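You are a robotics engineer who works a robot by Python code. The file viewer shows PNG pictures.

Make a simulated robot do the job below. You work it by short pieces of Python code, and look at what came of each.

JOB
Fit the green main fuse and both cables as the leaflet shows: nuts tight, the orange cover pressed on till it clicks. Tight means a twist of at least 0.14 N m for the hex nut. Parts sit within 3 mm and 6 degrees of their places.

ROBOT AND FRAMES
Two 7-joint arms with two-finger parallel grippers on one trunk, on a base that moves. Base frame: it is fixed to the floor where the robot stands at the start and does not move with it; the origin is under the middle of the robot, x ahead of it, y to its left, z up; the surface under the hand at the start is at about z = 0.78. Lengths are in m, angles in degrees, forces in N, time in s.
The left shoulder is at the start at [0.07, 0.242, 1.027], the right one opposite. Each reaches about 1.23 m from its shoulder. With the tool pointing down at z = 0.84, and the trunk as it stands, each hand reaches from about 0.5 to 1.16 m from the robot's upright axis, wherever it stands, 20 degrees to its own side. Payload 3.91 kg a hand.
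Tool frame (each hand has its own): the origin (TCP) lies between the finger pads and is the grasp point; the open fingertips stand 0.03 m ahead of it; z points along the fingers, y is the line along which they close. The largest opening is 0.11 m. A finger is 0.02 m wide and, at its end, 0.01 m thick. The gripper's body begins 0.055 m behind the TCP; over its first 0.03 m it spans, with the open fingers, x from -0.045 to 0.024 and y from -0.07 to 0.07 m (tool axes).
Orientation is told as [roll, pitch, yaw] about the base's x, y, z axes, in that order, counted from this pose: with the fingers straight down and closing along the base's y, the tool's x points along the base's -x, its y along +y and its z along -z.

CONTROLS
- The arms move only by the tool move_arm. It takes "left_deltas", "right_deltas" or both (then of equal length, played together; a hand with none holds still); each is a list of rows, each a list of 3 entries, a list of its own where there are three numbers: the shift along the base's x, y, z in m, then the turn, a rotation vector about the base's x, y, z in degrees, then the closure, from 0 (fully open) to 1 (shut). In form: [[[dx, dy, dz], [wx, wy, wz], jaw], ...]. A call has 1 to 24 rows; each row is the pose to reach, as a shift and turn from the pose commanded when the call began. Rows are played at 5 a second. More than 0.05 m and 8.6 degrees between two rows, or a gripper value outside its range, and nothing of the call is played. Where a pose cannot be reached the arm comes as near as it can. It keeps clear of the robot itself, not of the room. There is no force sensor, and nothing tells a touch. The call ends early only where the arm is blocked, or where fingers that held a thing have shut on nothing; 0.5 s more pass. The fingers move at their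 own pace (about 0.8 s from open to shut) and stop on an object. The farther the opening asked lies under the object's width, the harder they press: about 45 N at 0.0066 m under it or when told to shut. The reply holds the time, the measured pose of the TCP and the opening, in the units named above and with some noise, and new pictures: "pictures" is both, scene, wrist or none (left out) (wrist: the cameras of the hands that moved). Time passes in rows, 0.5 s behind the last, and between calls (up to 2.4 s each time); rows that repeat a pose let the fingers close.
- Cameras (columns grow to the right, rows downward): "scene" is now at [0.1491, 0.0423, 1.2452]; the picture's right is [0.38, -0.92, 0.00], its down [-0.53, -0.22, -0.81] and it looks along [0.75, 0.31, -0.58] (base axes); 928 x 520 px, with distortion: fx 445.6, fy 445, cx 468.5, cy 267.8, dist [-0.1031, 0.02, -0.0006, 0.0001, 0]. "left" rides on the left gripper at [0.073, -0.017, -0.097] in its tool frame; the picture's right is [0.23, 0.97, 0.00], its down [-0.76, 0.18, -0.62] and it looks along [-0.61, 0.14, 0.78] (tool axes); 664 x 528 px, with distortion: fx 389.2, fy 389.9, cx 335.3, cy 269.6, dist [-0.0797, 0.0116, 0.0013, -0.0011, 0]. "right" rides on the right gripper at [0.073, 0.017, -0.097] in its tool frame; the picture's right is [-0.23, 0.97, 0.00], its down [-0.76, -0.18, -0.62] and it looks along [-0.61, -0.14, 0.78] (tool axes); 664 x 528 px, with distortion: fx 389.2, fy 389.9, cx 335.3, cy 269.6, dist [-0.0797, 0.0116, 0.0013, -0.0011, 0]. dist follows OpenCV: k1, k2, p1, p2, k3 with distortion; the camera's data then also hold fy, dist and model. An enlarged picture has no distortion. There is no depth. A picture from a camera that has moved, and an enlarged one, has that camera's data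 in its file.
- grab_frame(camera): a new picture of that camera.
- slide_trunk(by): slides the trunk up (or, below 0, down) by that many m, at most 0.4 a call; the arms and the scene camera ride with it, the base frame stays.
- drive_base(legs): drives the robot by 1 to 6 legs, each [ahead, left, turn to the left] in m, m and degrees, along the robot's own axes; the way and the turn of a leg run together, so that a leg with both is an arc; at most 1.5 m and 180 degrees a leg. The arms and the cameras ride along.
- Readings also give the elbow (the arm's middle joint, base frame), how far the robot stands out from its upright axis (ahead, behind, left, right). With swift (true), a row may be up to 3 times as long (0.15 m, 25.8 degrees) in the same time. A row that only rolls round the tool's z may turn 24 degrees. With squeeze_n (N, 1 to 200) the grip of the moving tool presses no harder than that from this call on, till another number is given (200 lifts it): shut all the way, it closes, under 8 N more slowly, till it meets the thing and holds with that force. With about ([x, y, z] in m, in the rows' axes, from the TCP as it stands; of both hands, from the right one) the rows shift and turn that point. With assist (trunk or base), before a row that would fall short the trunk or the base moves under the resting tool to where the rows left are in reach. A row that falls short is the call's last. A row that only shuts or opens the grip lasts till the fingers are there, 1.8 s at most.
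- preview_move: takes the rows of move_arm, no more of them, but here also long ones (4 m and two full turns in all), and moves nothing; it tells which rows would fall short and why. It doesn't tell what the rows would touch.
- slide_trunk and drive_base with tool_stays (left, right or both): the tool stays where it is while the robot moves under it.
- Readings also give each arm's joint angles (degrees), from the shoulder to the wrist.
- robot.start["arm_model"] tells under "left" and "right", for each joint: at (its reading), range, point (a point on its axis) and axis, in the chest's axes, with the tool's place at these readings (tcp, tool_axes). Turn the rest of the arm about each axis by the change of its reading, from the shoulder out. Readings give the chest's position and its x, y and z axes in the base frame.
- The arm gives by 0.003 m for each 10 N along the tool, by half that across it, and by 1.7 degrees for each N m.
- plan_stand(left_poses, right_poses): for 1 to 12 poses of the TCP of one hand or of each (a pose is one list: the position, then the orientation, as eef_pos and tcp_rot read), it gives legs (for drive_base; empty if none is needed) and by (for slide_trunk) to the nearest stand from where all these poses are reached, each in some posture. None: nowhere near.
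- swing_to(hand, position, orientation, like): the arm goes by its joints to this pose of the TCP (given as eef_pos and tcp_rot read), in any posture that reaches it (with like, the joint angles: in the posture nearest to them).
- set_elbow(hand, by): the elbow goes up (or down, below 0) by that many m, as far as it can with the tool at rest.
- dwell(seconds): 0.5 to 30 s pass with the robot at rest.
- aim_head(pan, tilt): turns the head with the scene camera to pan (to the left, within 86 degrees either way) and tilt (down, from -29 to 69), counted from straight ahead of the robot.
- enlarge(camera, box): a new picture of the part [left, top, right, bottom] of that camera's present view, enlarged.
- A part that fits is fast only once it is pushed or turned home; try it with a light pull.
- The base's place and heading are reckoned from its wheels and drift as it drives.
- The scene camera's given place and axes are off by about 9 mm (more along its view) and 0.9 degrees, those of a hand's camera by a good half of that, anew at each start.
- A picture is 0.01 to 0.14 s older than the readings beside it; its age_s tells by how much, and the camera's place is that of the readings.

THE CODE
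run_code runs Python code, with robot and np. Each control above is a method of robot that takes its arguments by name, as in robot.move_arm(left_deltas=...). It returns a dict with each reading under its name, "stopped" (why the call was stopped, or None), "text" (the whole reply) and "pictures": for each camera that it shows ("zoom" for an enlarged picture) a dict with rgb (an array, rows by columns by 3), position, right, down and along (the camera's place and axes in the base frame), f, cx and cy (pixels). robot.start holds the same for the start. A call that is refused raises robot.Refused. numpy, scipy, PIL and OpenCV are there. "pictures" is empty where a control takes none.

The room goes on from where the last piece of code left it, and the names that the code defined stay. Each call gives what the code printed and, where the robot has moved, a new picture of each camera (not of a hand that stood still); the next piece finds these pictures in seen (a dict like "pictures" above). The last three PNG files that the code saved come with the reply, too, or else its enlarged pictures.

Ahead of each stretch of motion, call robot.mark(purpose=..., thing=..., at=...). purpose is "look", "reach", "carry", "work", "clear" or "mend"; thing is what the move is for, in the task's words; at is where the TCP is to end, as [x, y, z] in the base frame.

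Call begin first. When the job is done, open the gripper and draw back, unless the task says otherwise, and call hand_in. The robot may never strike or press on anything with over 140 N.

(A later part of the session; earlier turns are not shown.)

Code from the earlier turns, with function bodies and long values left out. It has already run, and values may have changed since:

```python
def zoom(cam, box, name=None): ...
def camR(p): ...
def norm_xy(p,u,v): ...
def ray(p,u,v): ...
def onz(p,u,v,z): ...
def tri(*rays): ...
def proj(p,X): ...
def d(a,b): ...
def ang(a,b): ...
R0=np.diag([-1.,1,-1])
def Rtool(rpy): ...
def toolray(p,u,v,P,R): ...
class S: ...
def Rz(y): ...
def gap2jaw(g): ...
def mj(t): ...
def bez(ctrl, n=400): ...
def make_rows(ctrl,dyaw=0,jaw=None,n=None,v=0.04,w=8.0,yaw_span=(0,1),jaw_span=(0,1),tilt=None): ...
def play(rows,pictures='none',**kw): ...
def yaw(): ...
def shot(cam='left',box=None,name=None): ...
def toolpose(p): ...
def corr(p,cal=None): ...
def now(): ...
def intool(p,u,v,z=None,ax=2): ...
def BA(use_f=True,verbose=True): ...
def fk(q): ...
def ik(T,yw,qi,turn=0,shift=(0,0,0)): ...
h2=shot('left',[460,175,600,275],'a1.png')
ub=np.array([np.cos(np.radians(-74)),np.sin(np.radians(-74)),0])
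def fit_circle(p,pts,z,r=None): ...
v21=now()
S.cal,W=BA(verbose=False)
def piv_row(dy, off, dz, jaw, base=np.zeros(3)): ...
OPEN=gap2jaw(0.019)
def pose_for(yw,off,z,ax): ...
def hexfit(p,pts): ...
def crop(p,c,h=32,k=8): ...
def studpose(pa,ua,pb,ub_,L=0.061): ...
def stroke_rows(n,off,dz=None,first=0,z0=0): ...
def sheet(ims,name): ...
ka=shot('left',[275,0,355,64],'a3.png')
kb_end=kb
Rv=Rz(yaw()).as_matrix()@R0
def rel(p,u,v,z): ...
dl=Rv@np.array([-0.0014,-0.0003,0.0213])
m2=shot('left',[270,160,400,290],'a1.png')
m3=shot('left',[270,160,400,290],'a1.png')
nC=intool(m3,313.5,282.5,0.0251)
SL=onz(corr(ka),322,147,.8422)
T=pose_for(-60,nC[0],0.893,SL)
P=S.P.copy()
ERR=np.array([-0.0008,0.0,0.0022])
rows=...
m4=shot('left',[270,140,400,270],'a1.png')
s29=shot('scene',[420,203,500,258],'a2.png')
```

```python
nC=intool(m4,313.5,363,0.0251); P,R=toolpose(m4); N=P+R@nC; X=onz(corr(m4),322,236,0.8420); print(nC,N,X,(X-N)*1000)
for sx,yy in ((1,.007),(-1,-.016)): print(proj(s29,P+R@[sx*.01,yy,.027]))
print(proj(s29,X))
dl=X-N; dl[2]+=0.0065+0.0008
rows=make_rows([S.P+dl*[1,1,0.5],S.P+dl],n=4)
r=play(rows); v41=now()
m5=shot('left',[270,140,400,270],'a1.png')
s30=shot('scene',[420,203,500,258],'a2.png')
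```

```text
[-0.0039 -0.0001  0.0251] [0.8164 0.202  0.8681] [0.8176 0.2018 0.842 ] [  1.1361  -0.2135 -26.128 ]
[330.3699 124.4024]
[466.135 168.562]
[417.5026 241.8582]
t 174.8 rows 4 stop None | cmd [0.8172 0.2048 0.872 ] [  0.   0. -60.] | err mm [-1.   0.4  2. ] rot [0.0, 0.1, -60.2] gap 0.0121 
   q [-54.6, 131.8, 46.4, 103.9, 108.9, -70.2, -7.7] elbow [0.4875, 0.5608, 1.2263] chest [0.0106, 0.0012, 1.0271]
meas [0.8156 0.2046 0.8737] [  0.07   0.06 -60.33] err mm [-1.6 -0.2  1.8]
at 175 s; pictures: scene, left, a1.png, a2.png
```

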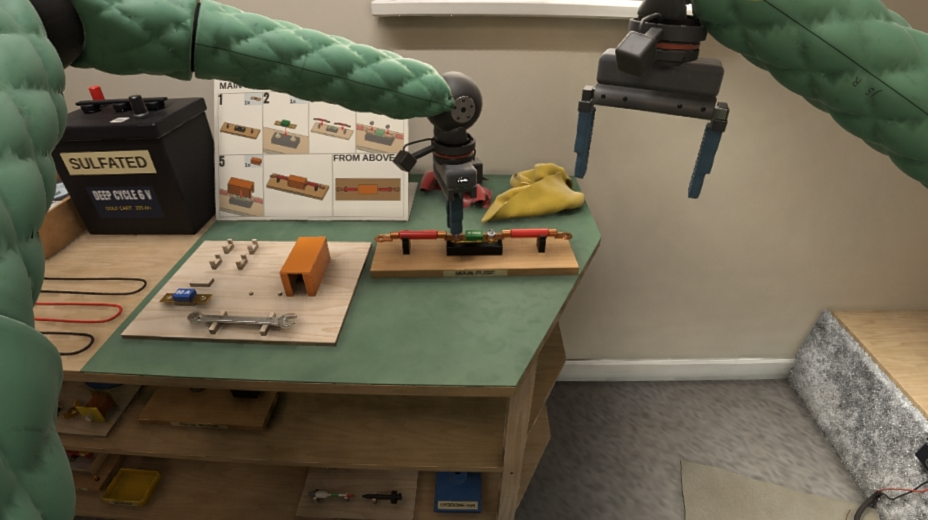

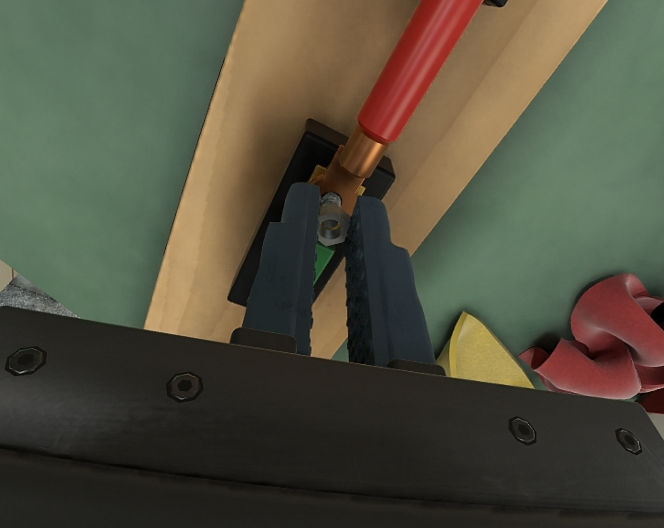

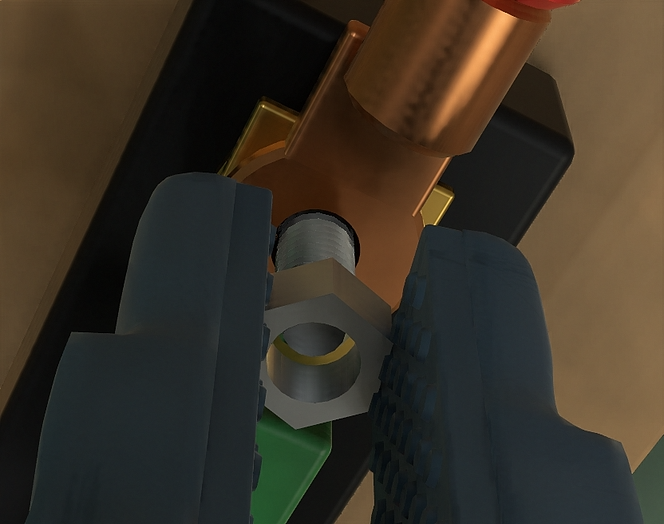

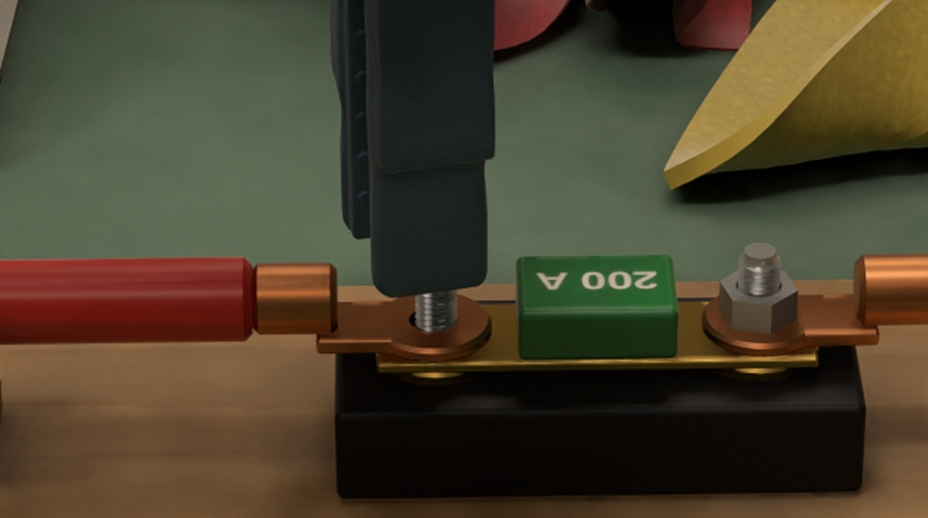

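```python
rows=[[[0.0,0.0002,z],[0,0,0],1.0] for z in (-0.002,-0.0045,-0.007,-0.009,-0.0102)]
r=play(rows); v42=now()
m6=shot('left',[270,140,400,270],'a1.png')
robot.mark(purpose="work",thing="second hex nut",at=[0.817,0.204,0.860])
r=play([piv_row(a,nC[0],0.0003,1.0) for a in (-8.5,-17,-25.5,-34)]); v43=now()
m7=shot('left',[270,140,400,270],'a2.png')
s31=shot('scene',[420,203,500,258],'a3.png')
```

```text
t 176.0 rows 5 stop None | cmd [0.8172 0.205  0.8618] [  0.   0. -60.] | err mm [-0.9 -0.   3.1] rot [0.0, 0.1, -60.2] gap 0.0121 
   q [-55.0, 131.9, 46.2, 103.9, 108.6, -69.6, -7.6] elbow [0.488, 0.5598, 1.2248] chest [0.01, 0.0013, 1.0273]
meas [0.8162 0.2044 0.867 ] [  0.09   0.04 -60.28] err mm [-1.  -0.7  5.2]
t 177.1 rows 4 stop None | cmd [0.8195 0.2055 0.8621] [  0.   0. -94.] | err mm [-1.7 -0.1  4.3] rot [-0.4, -0.1, -94.0] gap 0.0121 
   q [-55.0, 132.0, 46.2, 103.4, 109.2, -69.9, -41.8] elbow [0.489, 0.5584, 1.223] chest [0.0101, 0.0001, 1.0254]
meas [0.818  0.2068 0.8667] [ -0.27  -0.07 -94.11] err mm [-1.5  1.2  4.6]
at 177 s; pictures: scene, left, a1.png, a2.png, a3.png
```

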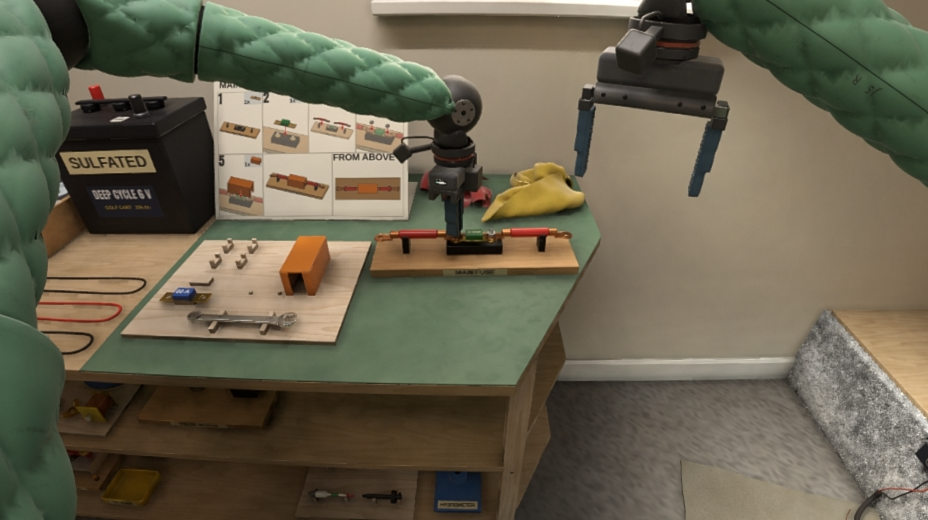

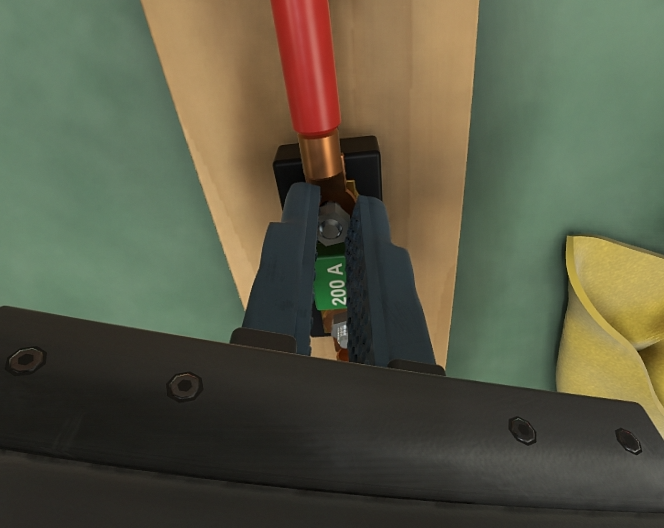

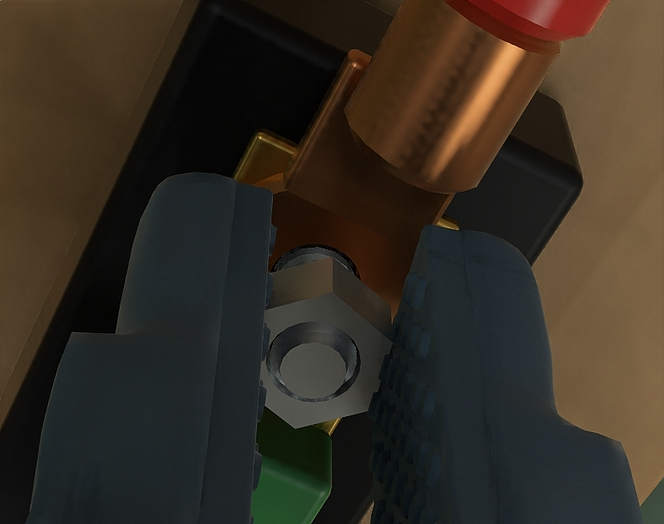

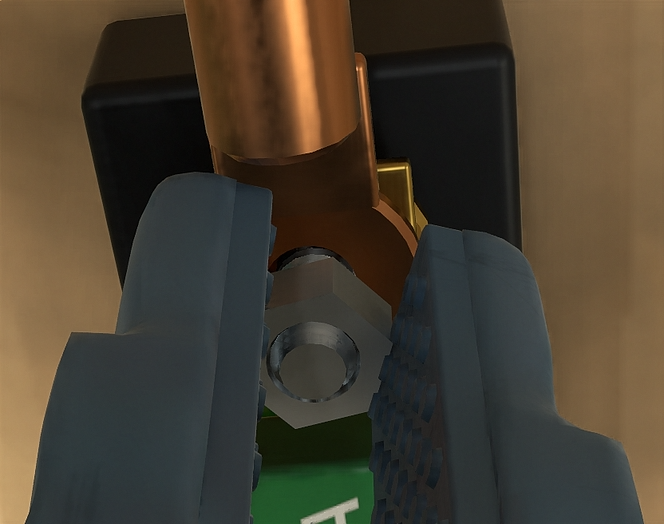

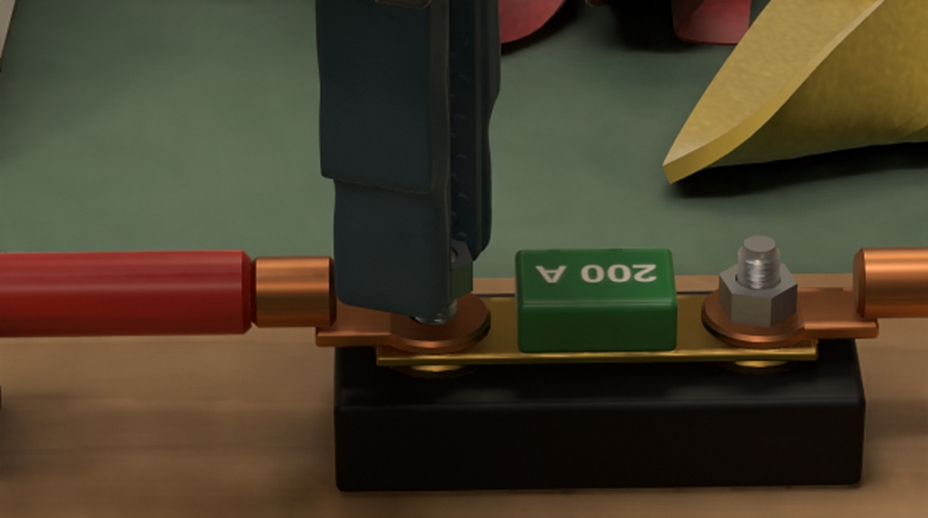

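```python
OFF=-0.0025
AX=S.P+(S.R.as_matrix()@R0)@np.array([nC[0],0,0]); z=S.P[2]+0.0015; y0=yaw()
def abs_row(yw,off,z,jaw): return [[float(x) for x in pose_for(yw,off,z,AX)-S.P],[0,0,float(yw-y0)],float(jaw)]
rows=[abs_row(y0,nC[0],z,1.0),abs_row(y0,nC[0],z,OPEN),abs_row(-86,OFF,z,OPEN),abs_row(-66,OFF,z,OPEN),abs_row(-46,OFF,z,OPEN),abs_row(-46,OFF,z,OPEN),abs_row(-46,OFF,z,1.0)]+[abs_row(-46-18*k,OFF,z-0.00007*k,1.0) for k in (1,2,3)]
r=play(rows,squeeze_n=22); S.ns=1
for i in range(2):
    if r['stopped'] or not 0.0115<r['left_finger_gap']<0.0128: break
    r=play(stroke_rows(2,OFF)); S.ns+=2
v44=now()
m8=shot('left',[260,140,410,290],'a1.png'); kb=shot('left',[292,190,372,254],'a2.png')
s32=shot('scene',[420,203,500,258],'a3.png')
```

```text
t 180.7 rows 10 stop None | cmd [0.8196 0.2041 0.8634] [   0.    0. -100.] | err mm [-0.   0.8  1.3] rot [-0.2, 0.0, -100.2] gap 0.0121 
   q [-55.3, 132.1, 46.4, 103.4, 108.8, -69.9, -47.8] elbow [0.4902, 0.5589, 1.2236] chest [0.0106, 0.0005, 1.0268]
t 186.9 rows 19 stop None | cmd [0.8196 0.2041 0.8629] [   0.    0. -100.] | err mm [-0.1  0.8  1.8] rot [-0.4, -0.1, -100.2] gap 0.0121 
   q [-55.5, 132.0, 46.6, 103.3, 109.0, -70.0, -47.9] elbow [0.494, 0.5585, 1.2218] chest [0.0103, 0.0004, 1.0268]
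t 193.9 rows 19 stop None | cmd [0.8196 0.2041 0.8625] [   0.    0. -100.] | err mm [-1.6  0.5  1.4] rot [-0.3, -0.1, -100.1] gap 0.0122 
   q [-55.4, 132.0, 46.5, 103.4, 109.0, -69.8, -47.8] elbow [0.4903, 0.5557, 1.2224] chest [0.0108, 0.0005, 1.0263]
meas [0.8187 0.2035 0.8656] [  -0.32   -0.18 -100.15] err mm [-0.9 -0.6  3.1]
at 194 s; pictures: scene, left, a1.png, a2.png, a3.png
```

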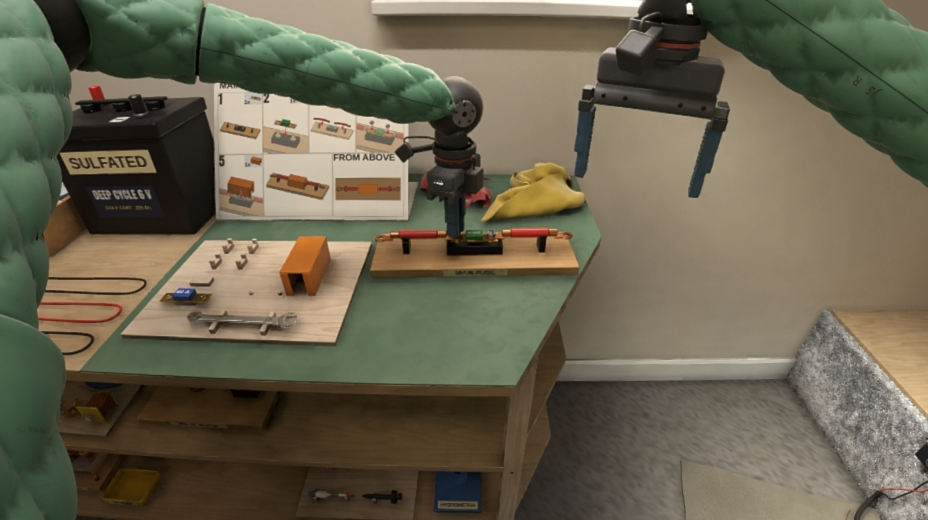

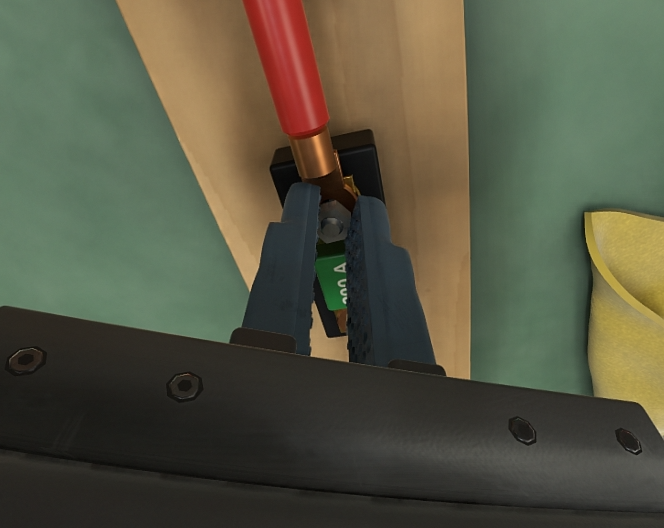

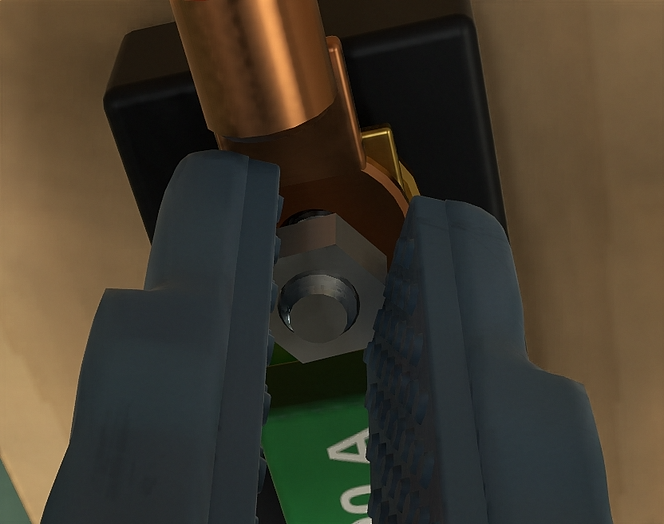

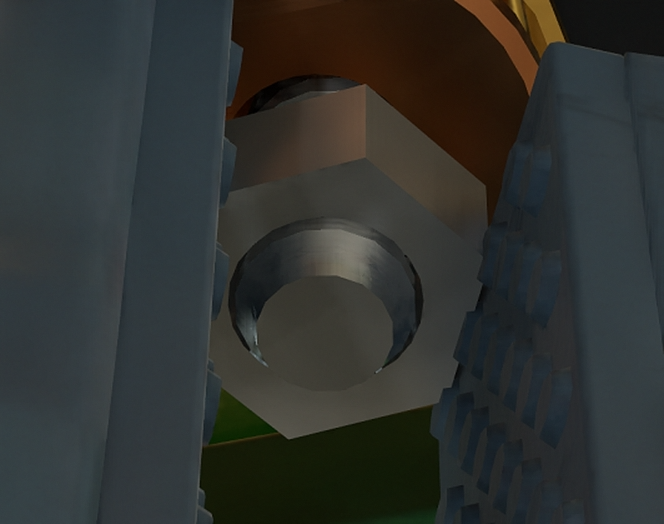

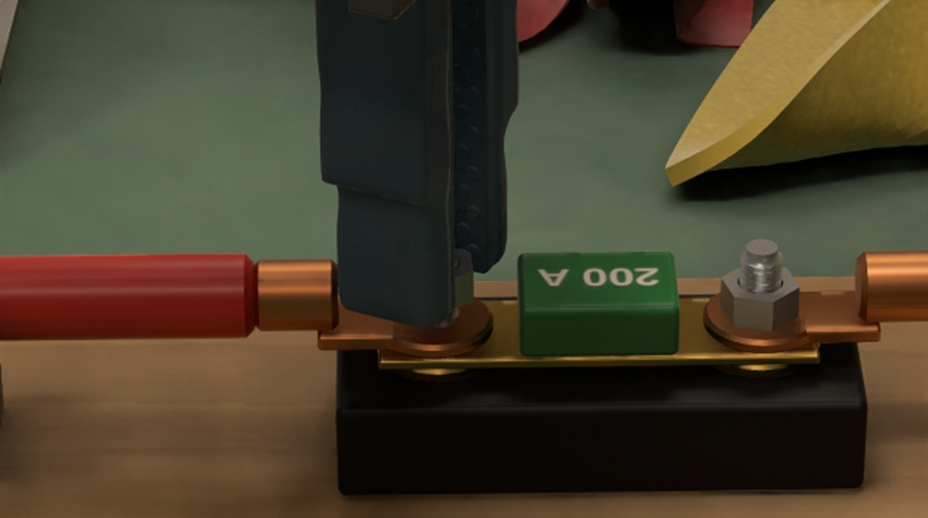

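```python
def depth(p,top,bore,x): 
    a=intool(p,*top,x,ax=0); b=intool(p,*bore,x,ax=0); print('stud top',a,'nut top',b,'depth mm',(b[2]-a[2])*1000)
depth(kb,(325,333),(326,303),OFF)
ims=[]
for i in range(10):
    r=play(stroke_rows(2,OFF)); S.ns+=2; ims.append(shot('left',[292,190,372,254]))
    if r['stopped'] or not 0.0115<r['left_finger_gap']<0.0126 or abs(r['left_tcp_rot'][2]+100)>0.6: break
v45=now(); print(S.ns); sheet(ims,'a1.png'); kb=shot('left',[292,190,372,254],'a2.png')
s33=shot('scene',[420,203,500,258],'a3.png')
```

```text
stud top [-0.0025 -0.0001  0.0223] nut top [-0.0025 -0.0001  0.0247] depth mm 2.458299448507631
t 200.5 rows 19 stop None | cmd [0.8196 0.2041 0.8621] [   0.    0. -100.] | err mm [-1.5  0.6  1.8] rot [-0.3, 0.1, -100.2] gap 0.0121 
   q [-55.8, 131.8, 47.2, 103.4, 108.5, -70.4, -47.7] elbow [0.4923, 0.5579, 1.2204] chest [0.0122, 0.0, 1.0269]
t 207.4 rows 19 stop None | cmd [0.8196 0.2041 0.8617] [   0.    0. -100.] | err mm [-1.6  0.2  1.8] rot [-0.2, 0.2, -100.1] gap 0.0121 
   q [-56.0, 131.7, 47.4, 103.5, 108.2, -70.4, -47.5] elbow [0.4912, 0.5568, 1.2215] chest [0.0105, 0.0015, 1.0277]
t 213.6 rows 19 stop None | cmd [0.8196 0.2041 0.8613] [   0.    0. -100.] | err mm [-0.1  0.8  2.1] rot [-0.1, -0.1, -100.3] gap 0.0122 
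   q [-55.8, 131.7, 47.0, 103.6, 108.4, -70.0, -47.7] elbow [0.4912, 0.5568, 1.2215] chest [0.0116, 0.0008, 1.0254]
t 220.1 rows 19 stop None | cmd [0.8196 0.2041 0.8609] [   0.    0. -100.] | err mm [-0.5  0.7  3. ] rot [-0.1, 0.0, -100.0] gap 0.0121 
   q [-55.7, 131.8, 46.9, 103.5, 108.5, -70.0, -47.6] elbow [0.4893, 0.5586, 1.2186] chest [0.0113, 0.0004, 1.0254]
t 226.6 rows 19 stop None | cmd [0.8196 0.2041 0.8604] [   0.    0. -100.] | err mm [0.2 0.6 2.4] rot [0.0, -0.1, -100.2] gap 0.0122 
   q [-56.1, 131.4, 47.6, 103.7, 107.9, -70.1, -47.3] elbow [0.4894, 0.5601, 1.218] chest [0.0117, 0.0005, 1.0255]
t 233.3 rows 19 stop None | cmd [0.8196 0.2041 0.86  ] [   0.    0. -100.] | err mm [0.3 0.5 2.7] rot [-0.2, 0.2, -100.2] gap 0.0121 
   q [-56.0, 131.7, 47.2, 103.5, 108.2, -70.2, -47.3] elbow [0.4923, 0.5599, 1.2146] chest [0.0114, 0.0004, 1.0254]
t 240.2 rows 19 stop None | cmd [0.8196 0.2041 0.8596] [   0.    0. -100.] | err mm [0.3 0.4 2.8] rot [-0.2, -0.4, -100.0] gap 0.0121 
   q [-56.5, 131.3, 47.9, 103.5, 108.1, -70.4, -47.4] elbow [0.4913, 0.5602, 1.2124] chest [0.0113, 0.0004, 1.0257]
t 246.6 rows 19 stop None | cmd [0.8196 0.2041 0.8592] [   0.    0. -100.] | err mm [-0.7 -0.9  2.8] rot [0.1, -0.2, -100.1] gap 0.0122 
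   q [-56.2, 131.4, 47.6, 103.7, 107.9, -70.1, -47.4] elbow [0.493, 0.5595, 1.2154] chest [0.0115, 0.0004, 1.0249]
t 252.8 rows 19 stop None | cmd [0.8196 0.2041 0.8588] [   0.    0. -100.] | err mm [-0.6 -1.1  2.7] rot [-0.3, -0.4, -100.4] gap 0.0121 
   q [-56.9, 131.1, 48.5, 103.5, 107.8, -70.7, -47.7] elbow [0.4957, 0.56, 1.2122] chest [0.0116, 0.0006, 1.0254]
t 259.3 rows 19 stop None | cmd [0.8196 0.2041 0.8584] [   0.    0. -100.] | err mm [-0.8 -1.1  3.1] rot [0.0, -0.1, -100.4] gap 0.0121 
   q [-56.5, 131.3, 47.9, 103.7, 107.8, -70.3, -47.5] elbow [0.4932, 0.5607, 1.2153] chest [0.0104, 0.001, 1.0249]
meas [0.8184 0.2043 0.8608] [  -0.06   -0.06 -100.48] err mm [-1.3  0.2  2.4]
25
at 259 s; pictures: scene, left, a1.png, a2.png, a3.png
```

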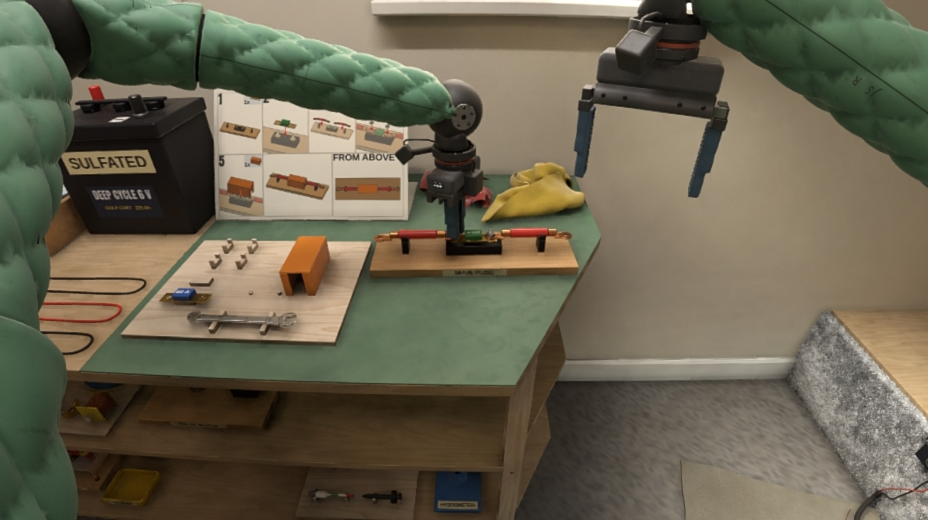

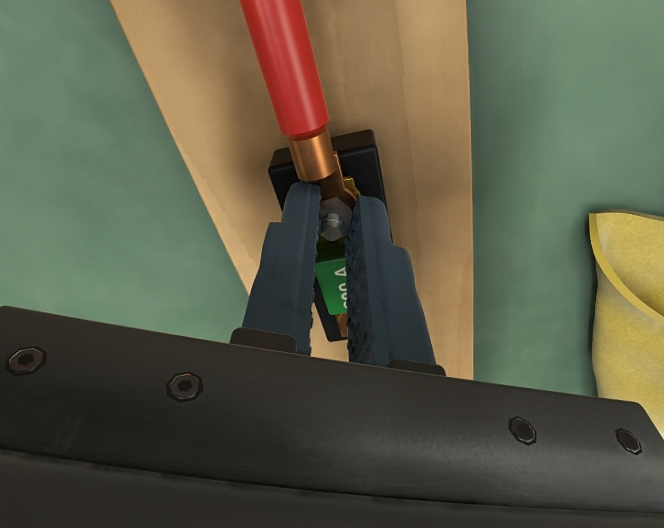

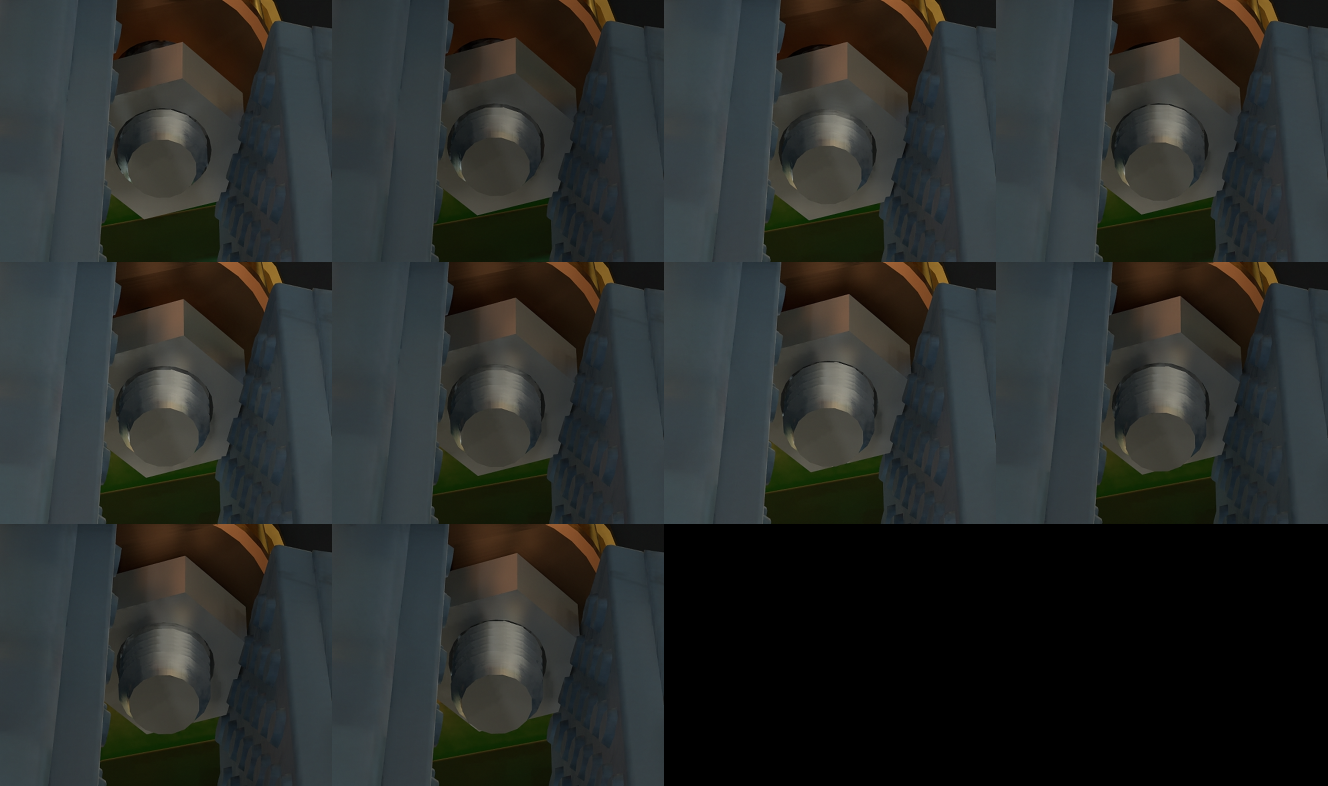

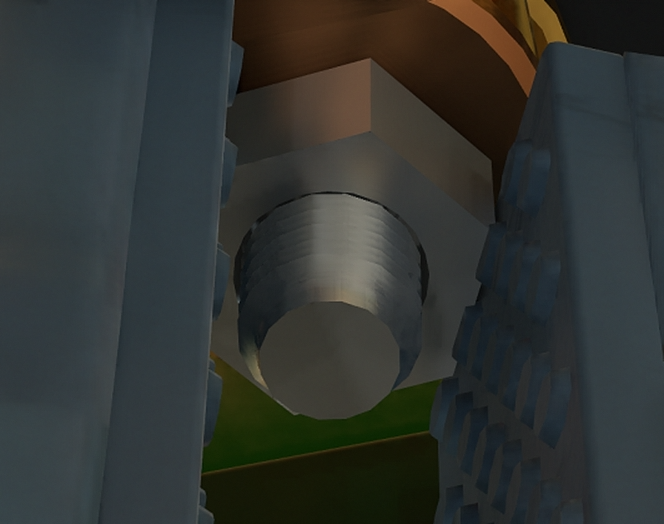

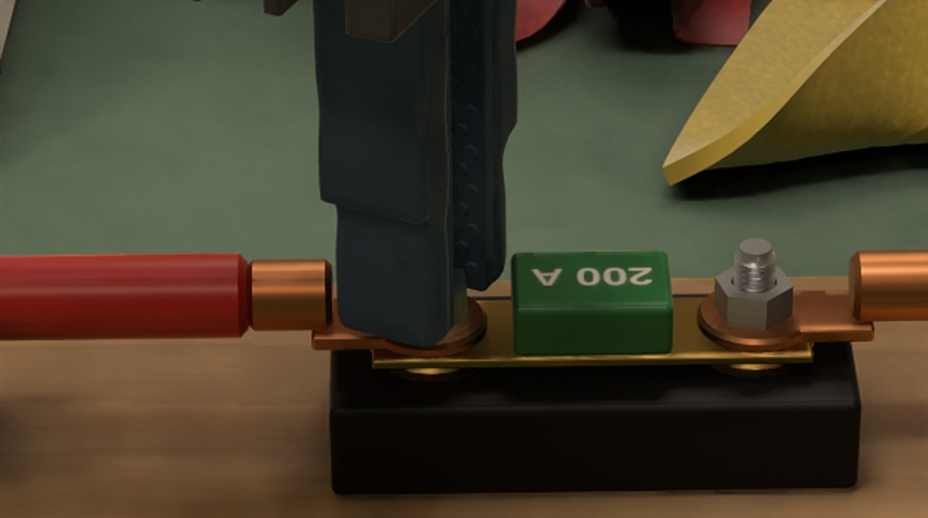

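```python
depth(kb,(329,360),(331,278),-0.0017); depth(kb_end,(339,372),(340,275),0.0028)
ims=[]
for i in range(4):
    rows=stroke_rows(1,OFF)
    if i==0:
        for row in rows[1:]: row[0]=[float(x) for x in np.array(row[0])-ub*0.0005*min(1,rows.index(row)/3)]
    try: r=play(rows)
    except robot.Refused as e: print(e); r=play(stroke_rows(1,OFF))
    S.ns+=1; ims.append(shot('left',[292,190,372,254]))
    if r['stopped'] or not 0.0115<r['left_finger_gap']<0.0125: break
v46=now(); print(S.ns); sheet(ims,'a1.png'); kb=shot('left',[292,190,372,254],'a2.png')
```

```text
stud top [-0.0017 -0.0001  0.0189] nut top [-0.0017 -0.0001  0.0256] depth mm 6.636749809053294
stud top [ 0.0028 -0.0001  0.0175] nut top [ 0.0028 -0.      0.0255] depth mm 7.975959076506708
t 262.5 rows 9 stop None | cmd [0.8195 0.2046 0.8582] [   0.    0. -100.] | err mm [-0.8  1.   1.7] rot [-0.4, 0.0, -100.5] gap 0.0121 
   q [-56.1, 131.7, 47.0, 103.4, 108.5, -70.0, -47.9] elbow [0.4916, 0.5588, 1.2176] chest [0.0101, 0.001, 1.025]
t 265.8 rows 9 stop None | cmd [0.8195 0.2046 0.8579] [   0.    0. -100.] | err mm [-0.8  0.9  2.1] rot [-0.4, -0.3, -100.2] gap 0.0121 
   q [-55.8, 131.9, 46.5, 103.4, 108.8, -69.6, -47.8] elbow [0.4912, 0.5579, 1.2208] chest [0.0108, 0.0011, 1.0272]
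t 269.1 rows 9 stop None | cmd [0.8195 0.2046 0.8577] [   0.    0. -100.] | err mm [-0.9  1.   1.8] rot [-0.3, -0.3, -100.2] gap 0.0121 
   q [-55.5, 131.9, 46.3, 103.6, 108.9, -69.4, -47.8] elbow [0.4937, 0.5576, 1.2187] chest [0.0103, 0.0011, 1.0247]
t 272.4 rows 9 stop None | cmd [0.8195 0.2046 0.8575] [   0.    0. -100.] | err mm [ 0.1 -0.5  2.6] rot [-0.1, -0.2, -100.2] gap 0.0121 
   q [-55.4, 132.0, 46.1, 103.7, 108.7, -69.1, -47.7] elbow [0.491, 0.559, 1.2192] chest [0.0099, 0.0008, 1.0264]
meas [0.8179 0.2035 0.8599] [   0.03   -0.22 -100.3 ] err mm [-1.6 -1.1  2.4]
29
at 272 s; pictures: scene, a1.png, a2.png
```

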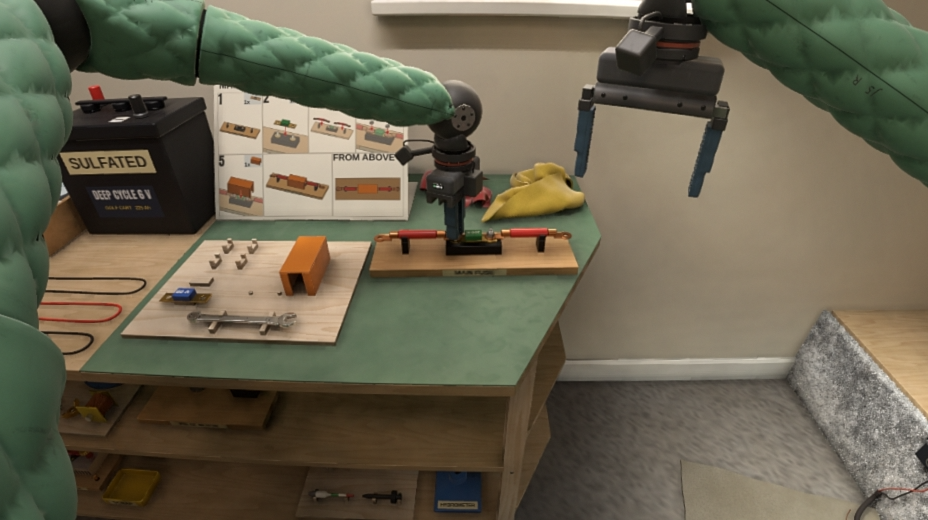

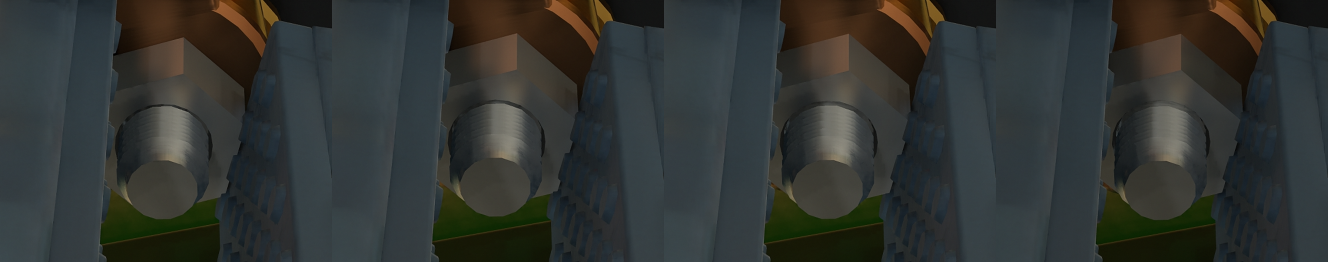

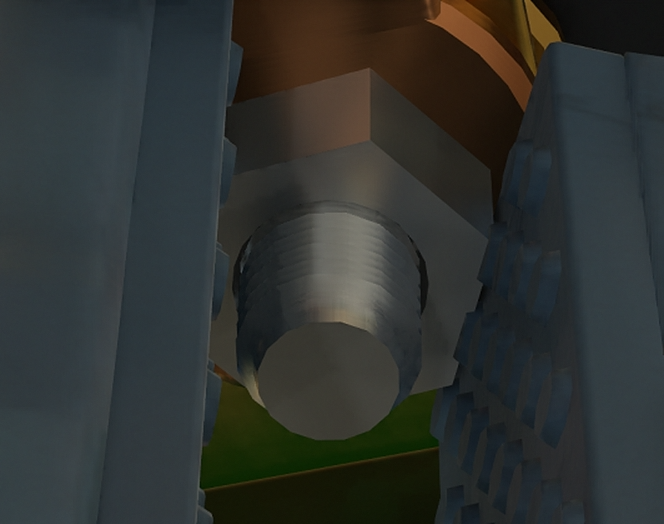

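```python
depth(kb,(328,381),(331,287),-0.002)
rows=[piv_row(0,OFF,0,OPEN)]+[piv_row(52*k/3,OFF,0,OPEN) for k in (1,2,3,3)]+[piv_row(52,OFF,0,1.0)]+[piv_row(a,OFF,-0.0001,1.0) for a in (36,20,8)]
r=play(rows,squeeze_n=45); v47=now()
kb=shot('left',[292,190,372,254],'a2.png')
```

```text
stud top [-0.002  -0.0001  0.0178] nut top [-0.002  -0.      0.0253] depth mm 7.546929228770968
t 275.7 rows 9 stop None | cmd [0.8192 0.2046 0.8574] [  0.   0. -92.] | err mm [ 0.2 -0.2  2.5] rot [-0.2, -0.1, -91.4] gap 0.0122 
   q [-55.0, 132.4, 45.3, 103.6, 109.3, -68.9, -39.3] elbow [0.4921, 0.5537, 1.2243] chest [0.0099, 0.0007, 1.026]
meas [0.8184 0.2044 0.8605] [ -0.27  -0.05 -91.62] err mm [-0.8 -0.2  3.1]
at 276 s; pictures: scene, left, a2.png
```

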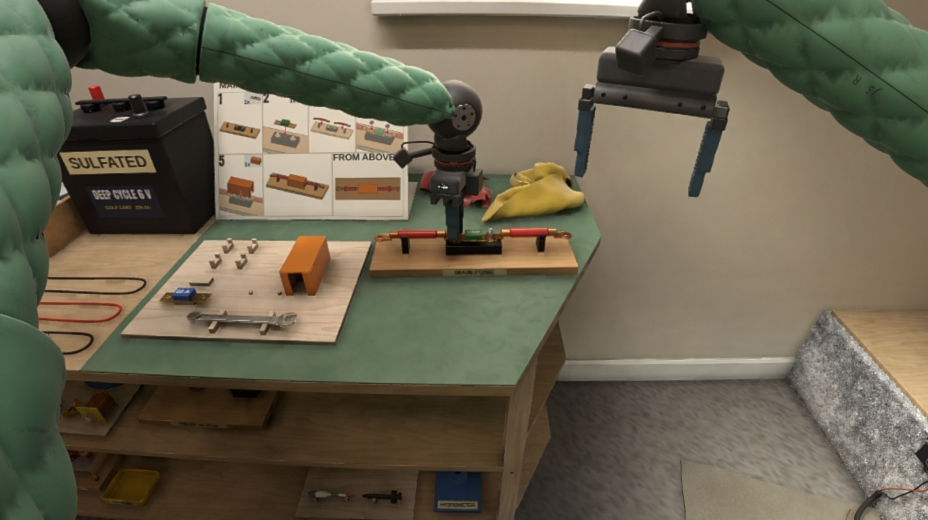

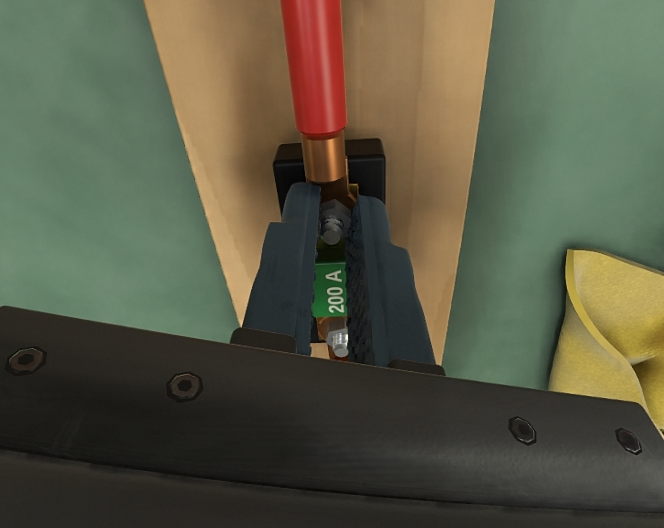

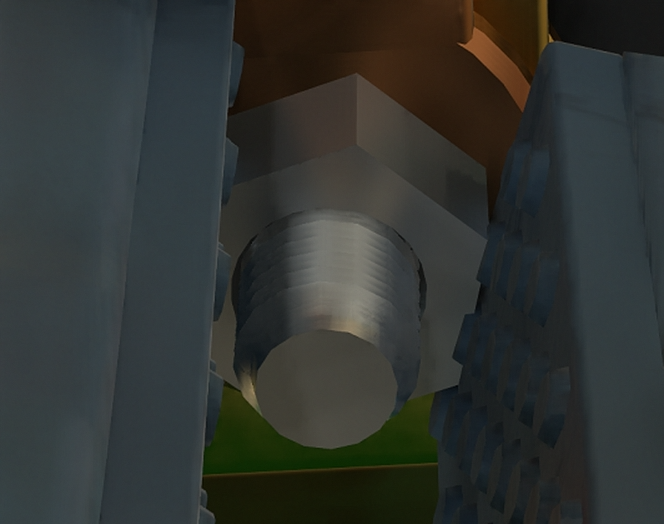

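```python
robot.mark(purpose="clear",thing="second hex nut",at=[0.818,0.205,0.91])
r=play([[[0,0,0],[0,0,0],OPEN]]); v48=now()
n1=shot('left',[255,115,405,265],'a1.png'); n2=shot('left',[290,290,380,365],'a2.png')
CV=np.array([0.691,0.429,0.895])
robot.mark(purpose="reach",thing="orange cover",at=[0.691,0.429,0.842])
P=S.P.copy(); ERR=np.array([-0.0008,-0.0005,0.0022])
rows=make_rows([P+[0,0,0.04],P+[-0.004,0.006,0.065],[0.75,0.33,0.935],CV-ERR+[0.004,-0.008,0.03],CV-ERR],dyaw=15-yaw(),yaw_span=(0.15,1),jaw=gap2jaw(0.068),jaw_span=(0.3,0.8),w=8.5)
print(len(rows),robot.preview_move(left_deltas=rows[:24])['text']); print(np.c_[np.array([x[0] for x in rows])+P,[x[1][2] for x in rows]][:9])
```

```text
t 276.5 rows 1 stop None | cmd [0.8192 0.2046 0.8574] [  0.   0. -92.] | err mm [0.3 1.  2.5] rot [-0.4, -0.1, -92.1] gap 0.0191 
   q [-55.0, 132.4, 45.4, 103.4, 109.4, -69.0, -40.0] elbow [0.4932, 0.5527, 1.2223] chest [0.0101, 0.0009, 1.026]
meas [0.8188 0.2049 0.8606] [ -0.37  -0.01 -92.1 ] err mm [-0.3  0.3  3.2]
23 every row is in reach
[[ 0.8191  0.2046  0.8592  0.    ]
 [ 0.8191  0.2046  0.8642  0.    ]
 [ 0.819   0.2048  0.8722  0.    ]
 [ 0.8186  0.2054  0.8829  0.2493]
 [ 0.8174  0.2075  0.8956  1.9111]
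 [ 0.8137  0.2139  0.9086  4.9864]
 [ 0.8068  0.2263  0.9172  9.3031]
 [ 0.7983  0.2416  0.9222 14.6896]
 [ 0.7892  0.2582  0.9256 20.9739]]
at 277 s; pictures: scene, left, a1.png, a2.png
```

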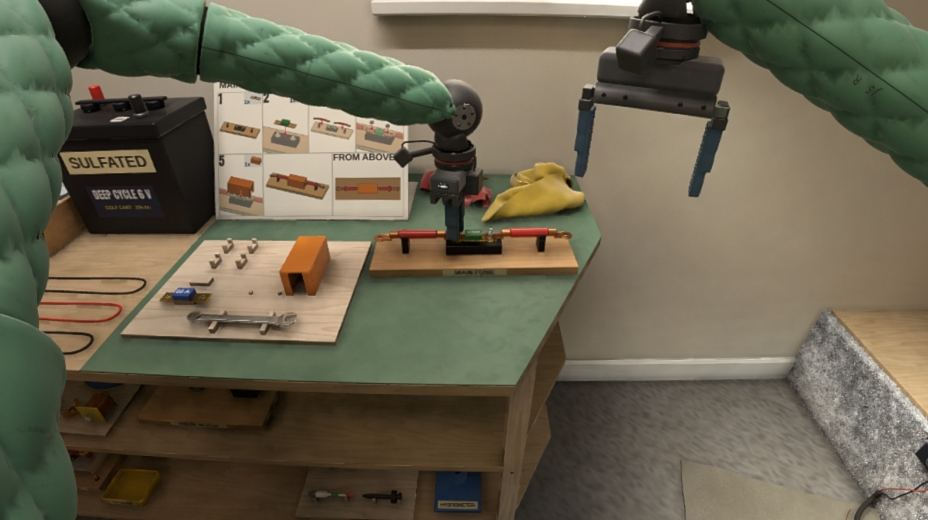

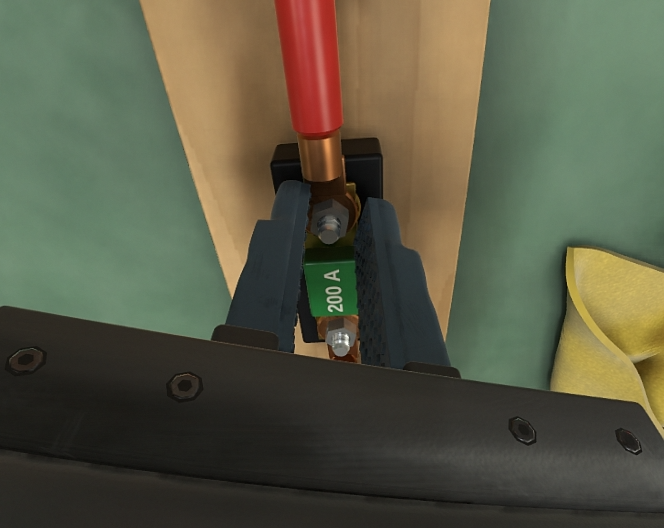

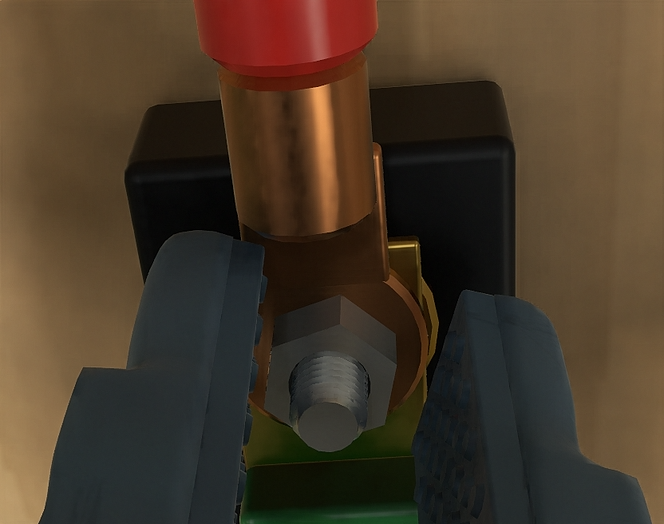

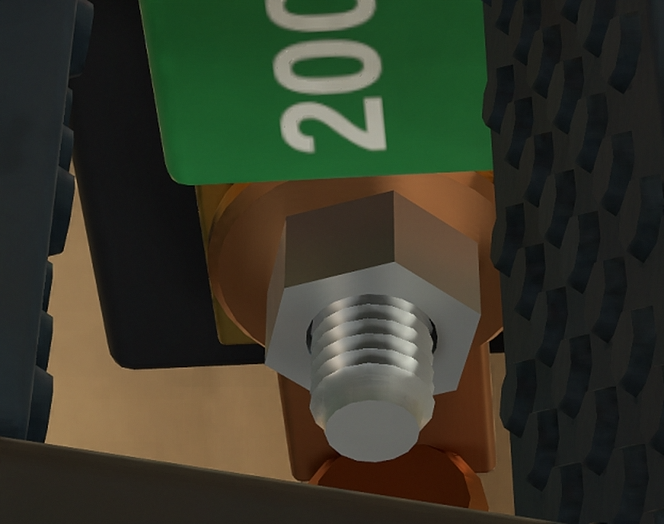

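```python
SL=onz(corr(n1),327.5,427,.8425); SR=onz(corr(n2),371.5,431,.8425); print(SL,SR,d(SL,SR),ang(SL,SR))
q=corr(n1); b1_,b2_=onz(q,122,168,.8205),onz(q,516,138,.8205); b3_=onz(corr(n2),114,370,.8205); print(b1_,b2_,b3_,d(b1_,b2_),d(b1_,b3_),ang(b1_,b3_))
for z in (.798,.80,.802): print(z,onz(q,148,105,z),onz(q,498,79,z))
r=play(rows); v49=now()
o1=shot('left',[220,20,480,330],'a1.png')
s34=shot('scene',[430,215,520,265],'a2.png'); rr0=shot('right',[535,120,664,240],'a3.png')
```

```text
[0.8176 0.2023 0.8425] [0.8343 0.1435 0.8425] 61.1 -74.2
[0.7925 0.2157 0.8205] [0.8324 0.2272 0.8205] [0.8195 0.1206 0.8205] 41.5 98.9 -74.2
0.798 [0.7926 0.2141 0.798 ] [0.8327 0.2255 0.798 ]
0.8 [0.7927 0.2149 0.8   ] [0.8324 0.2261 0.8   ]
0.802 [0.7929 0.2157 0.802 ] [0.8321 0.2268 0.802 ]
t 281.6 rows 23 stop None | cmd [0.6918 0.4295 0.8928] [ 0.  0. 15.] | err mm [-0.9  0.8  1.9] rot [-0.1, 0.2, 14.8] gap 0.0664 
   q [-26.7, 104.3, 26.2, 116.4, 100.6, -82.9, 56.0] elbow [0.2858, 0.7274, 1.1452] chest [0.0091, 0.0022, 1.0258]
meas [0.6909 0.4293 0.8966] [-0.    0.14 14.75] err mm [-0.9 -0.2  3.8]
at 282 s; pictures: scene, left, a1.png, a2.png, a3.png
```

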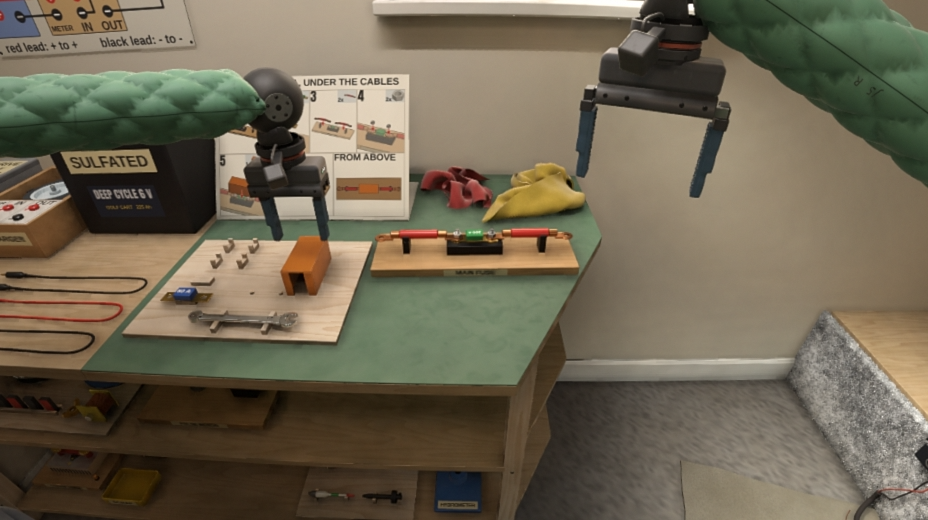

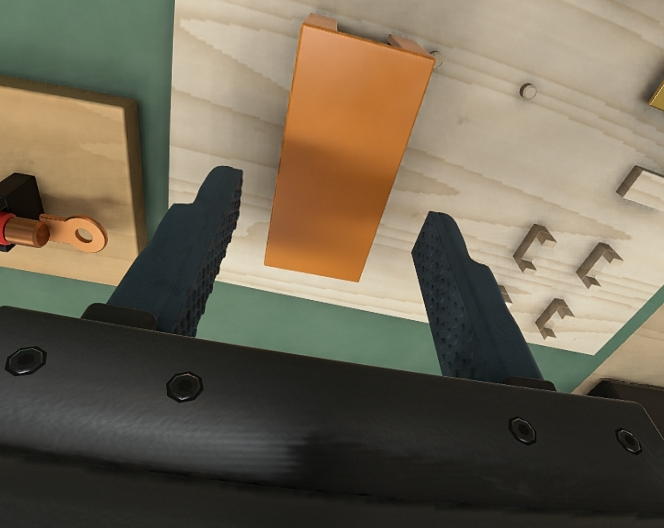

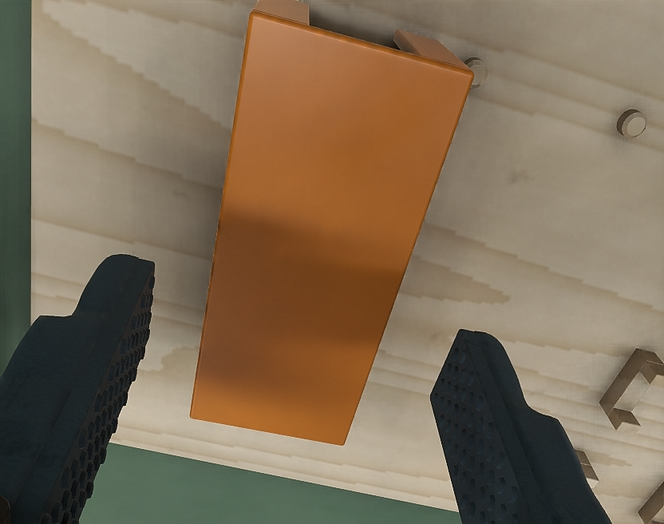

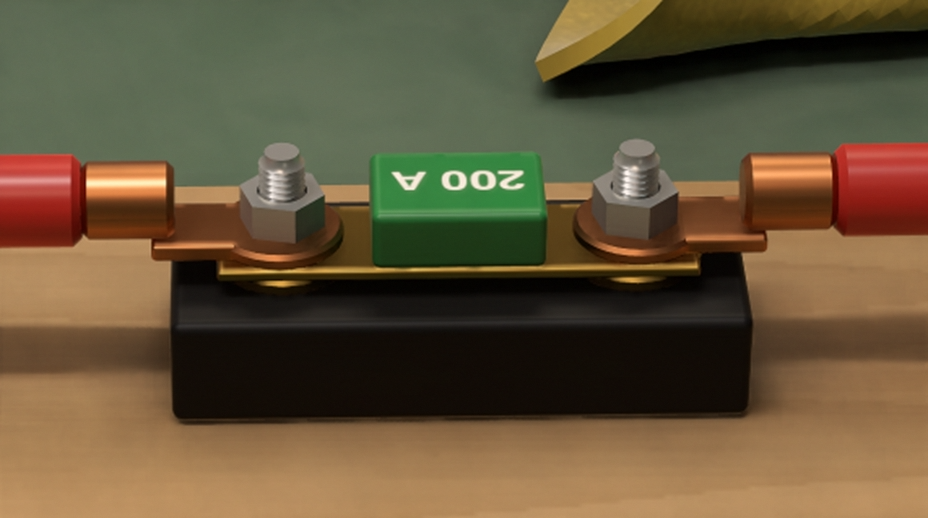

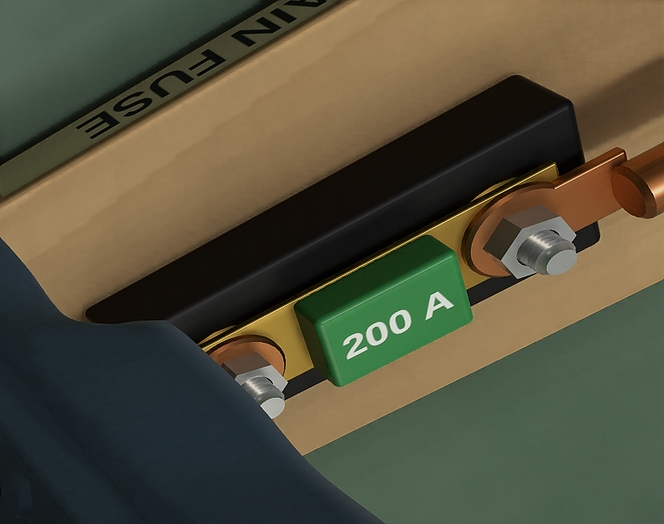

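```python
o2=shot('left',[290,0,450,110],'a1.png')
q=corr(o1); print(tri(ray(q,474,72),ray(corr(h2),147,388)), tri(ray(q,474,72),ray(corr(v21),435,56)))
for z in (.835,.837):
    c=[onz(q,*x,z) for x in [(250,10),(474,72),(345,445),(190,418)]]; print(z,np.array(c),np.mean(c,0),d(c[0],c[1]),d(c[2],c[3]),d(c[0],c[3]),d(c[1],c[2]),ang(c[0],c[3]),ang(c[1],c[2]))
print('pegs',onz(q,634,125,.7947),W['nut1'])
```

```text
(array([0.6315, 0.4385, 0.8388]), [0.5, 0.5]) (array([0.6315, 0.4394, 0.836 ]), [0.3, 0.3])
0.835 [[0.6442 0.3918 0.835 ]
 [0.6313 0.44   0.835 ]
 [0.7368 0.4691 0.835 ]
 [0.7503 0.4208 0.835 ]] [0.6906 0.4304 0.835 ] 49.8 50.2 110.0 109.5 15.3 15.5
0.837 [[0.644  0.3919 0.837 ]
 [0.6312 0.4394 0.837 ]
 [0.7354 0.4682 0.837 ]
 [0.7487 0.4205 0.837 ]] [0.6898 0.43   0.837 ] 49.2 49.5 108.5 108.1 15.3 15.5
pegs [0.6214 0.5004 0.7947] [0.6224 0.5006 0.7961]
at 282 s; pictures: a1.png
```

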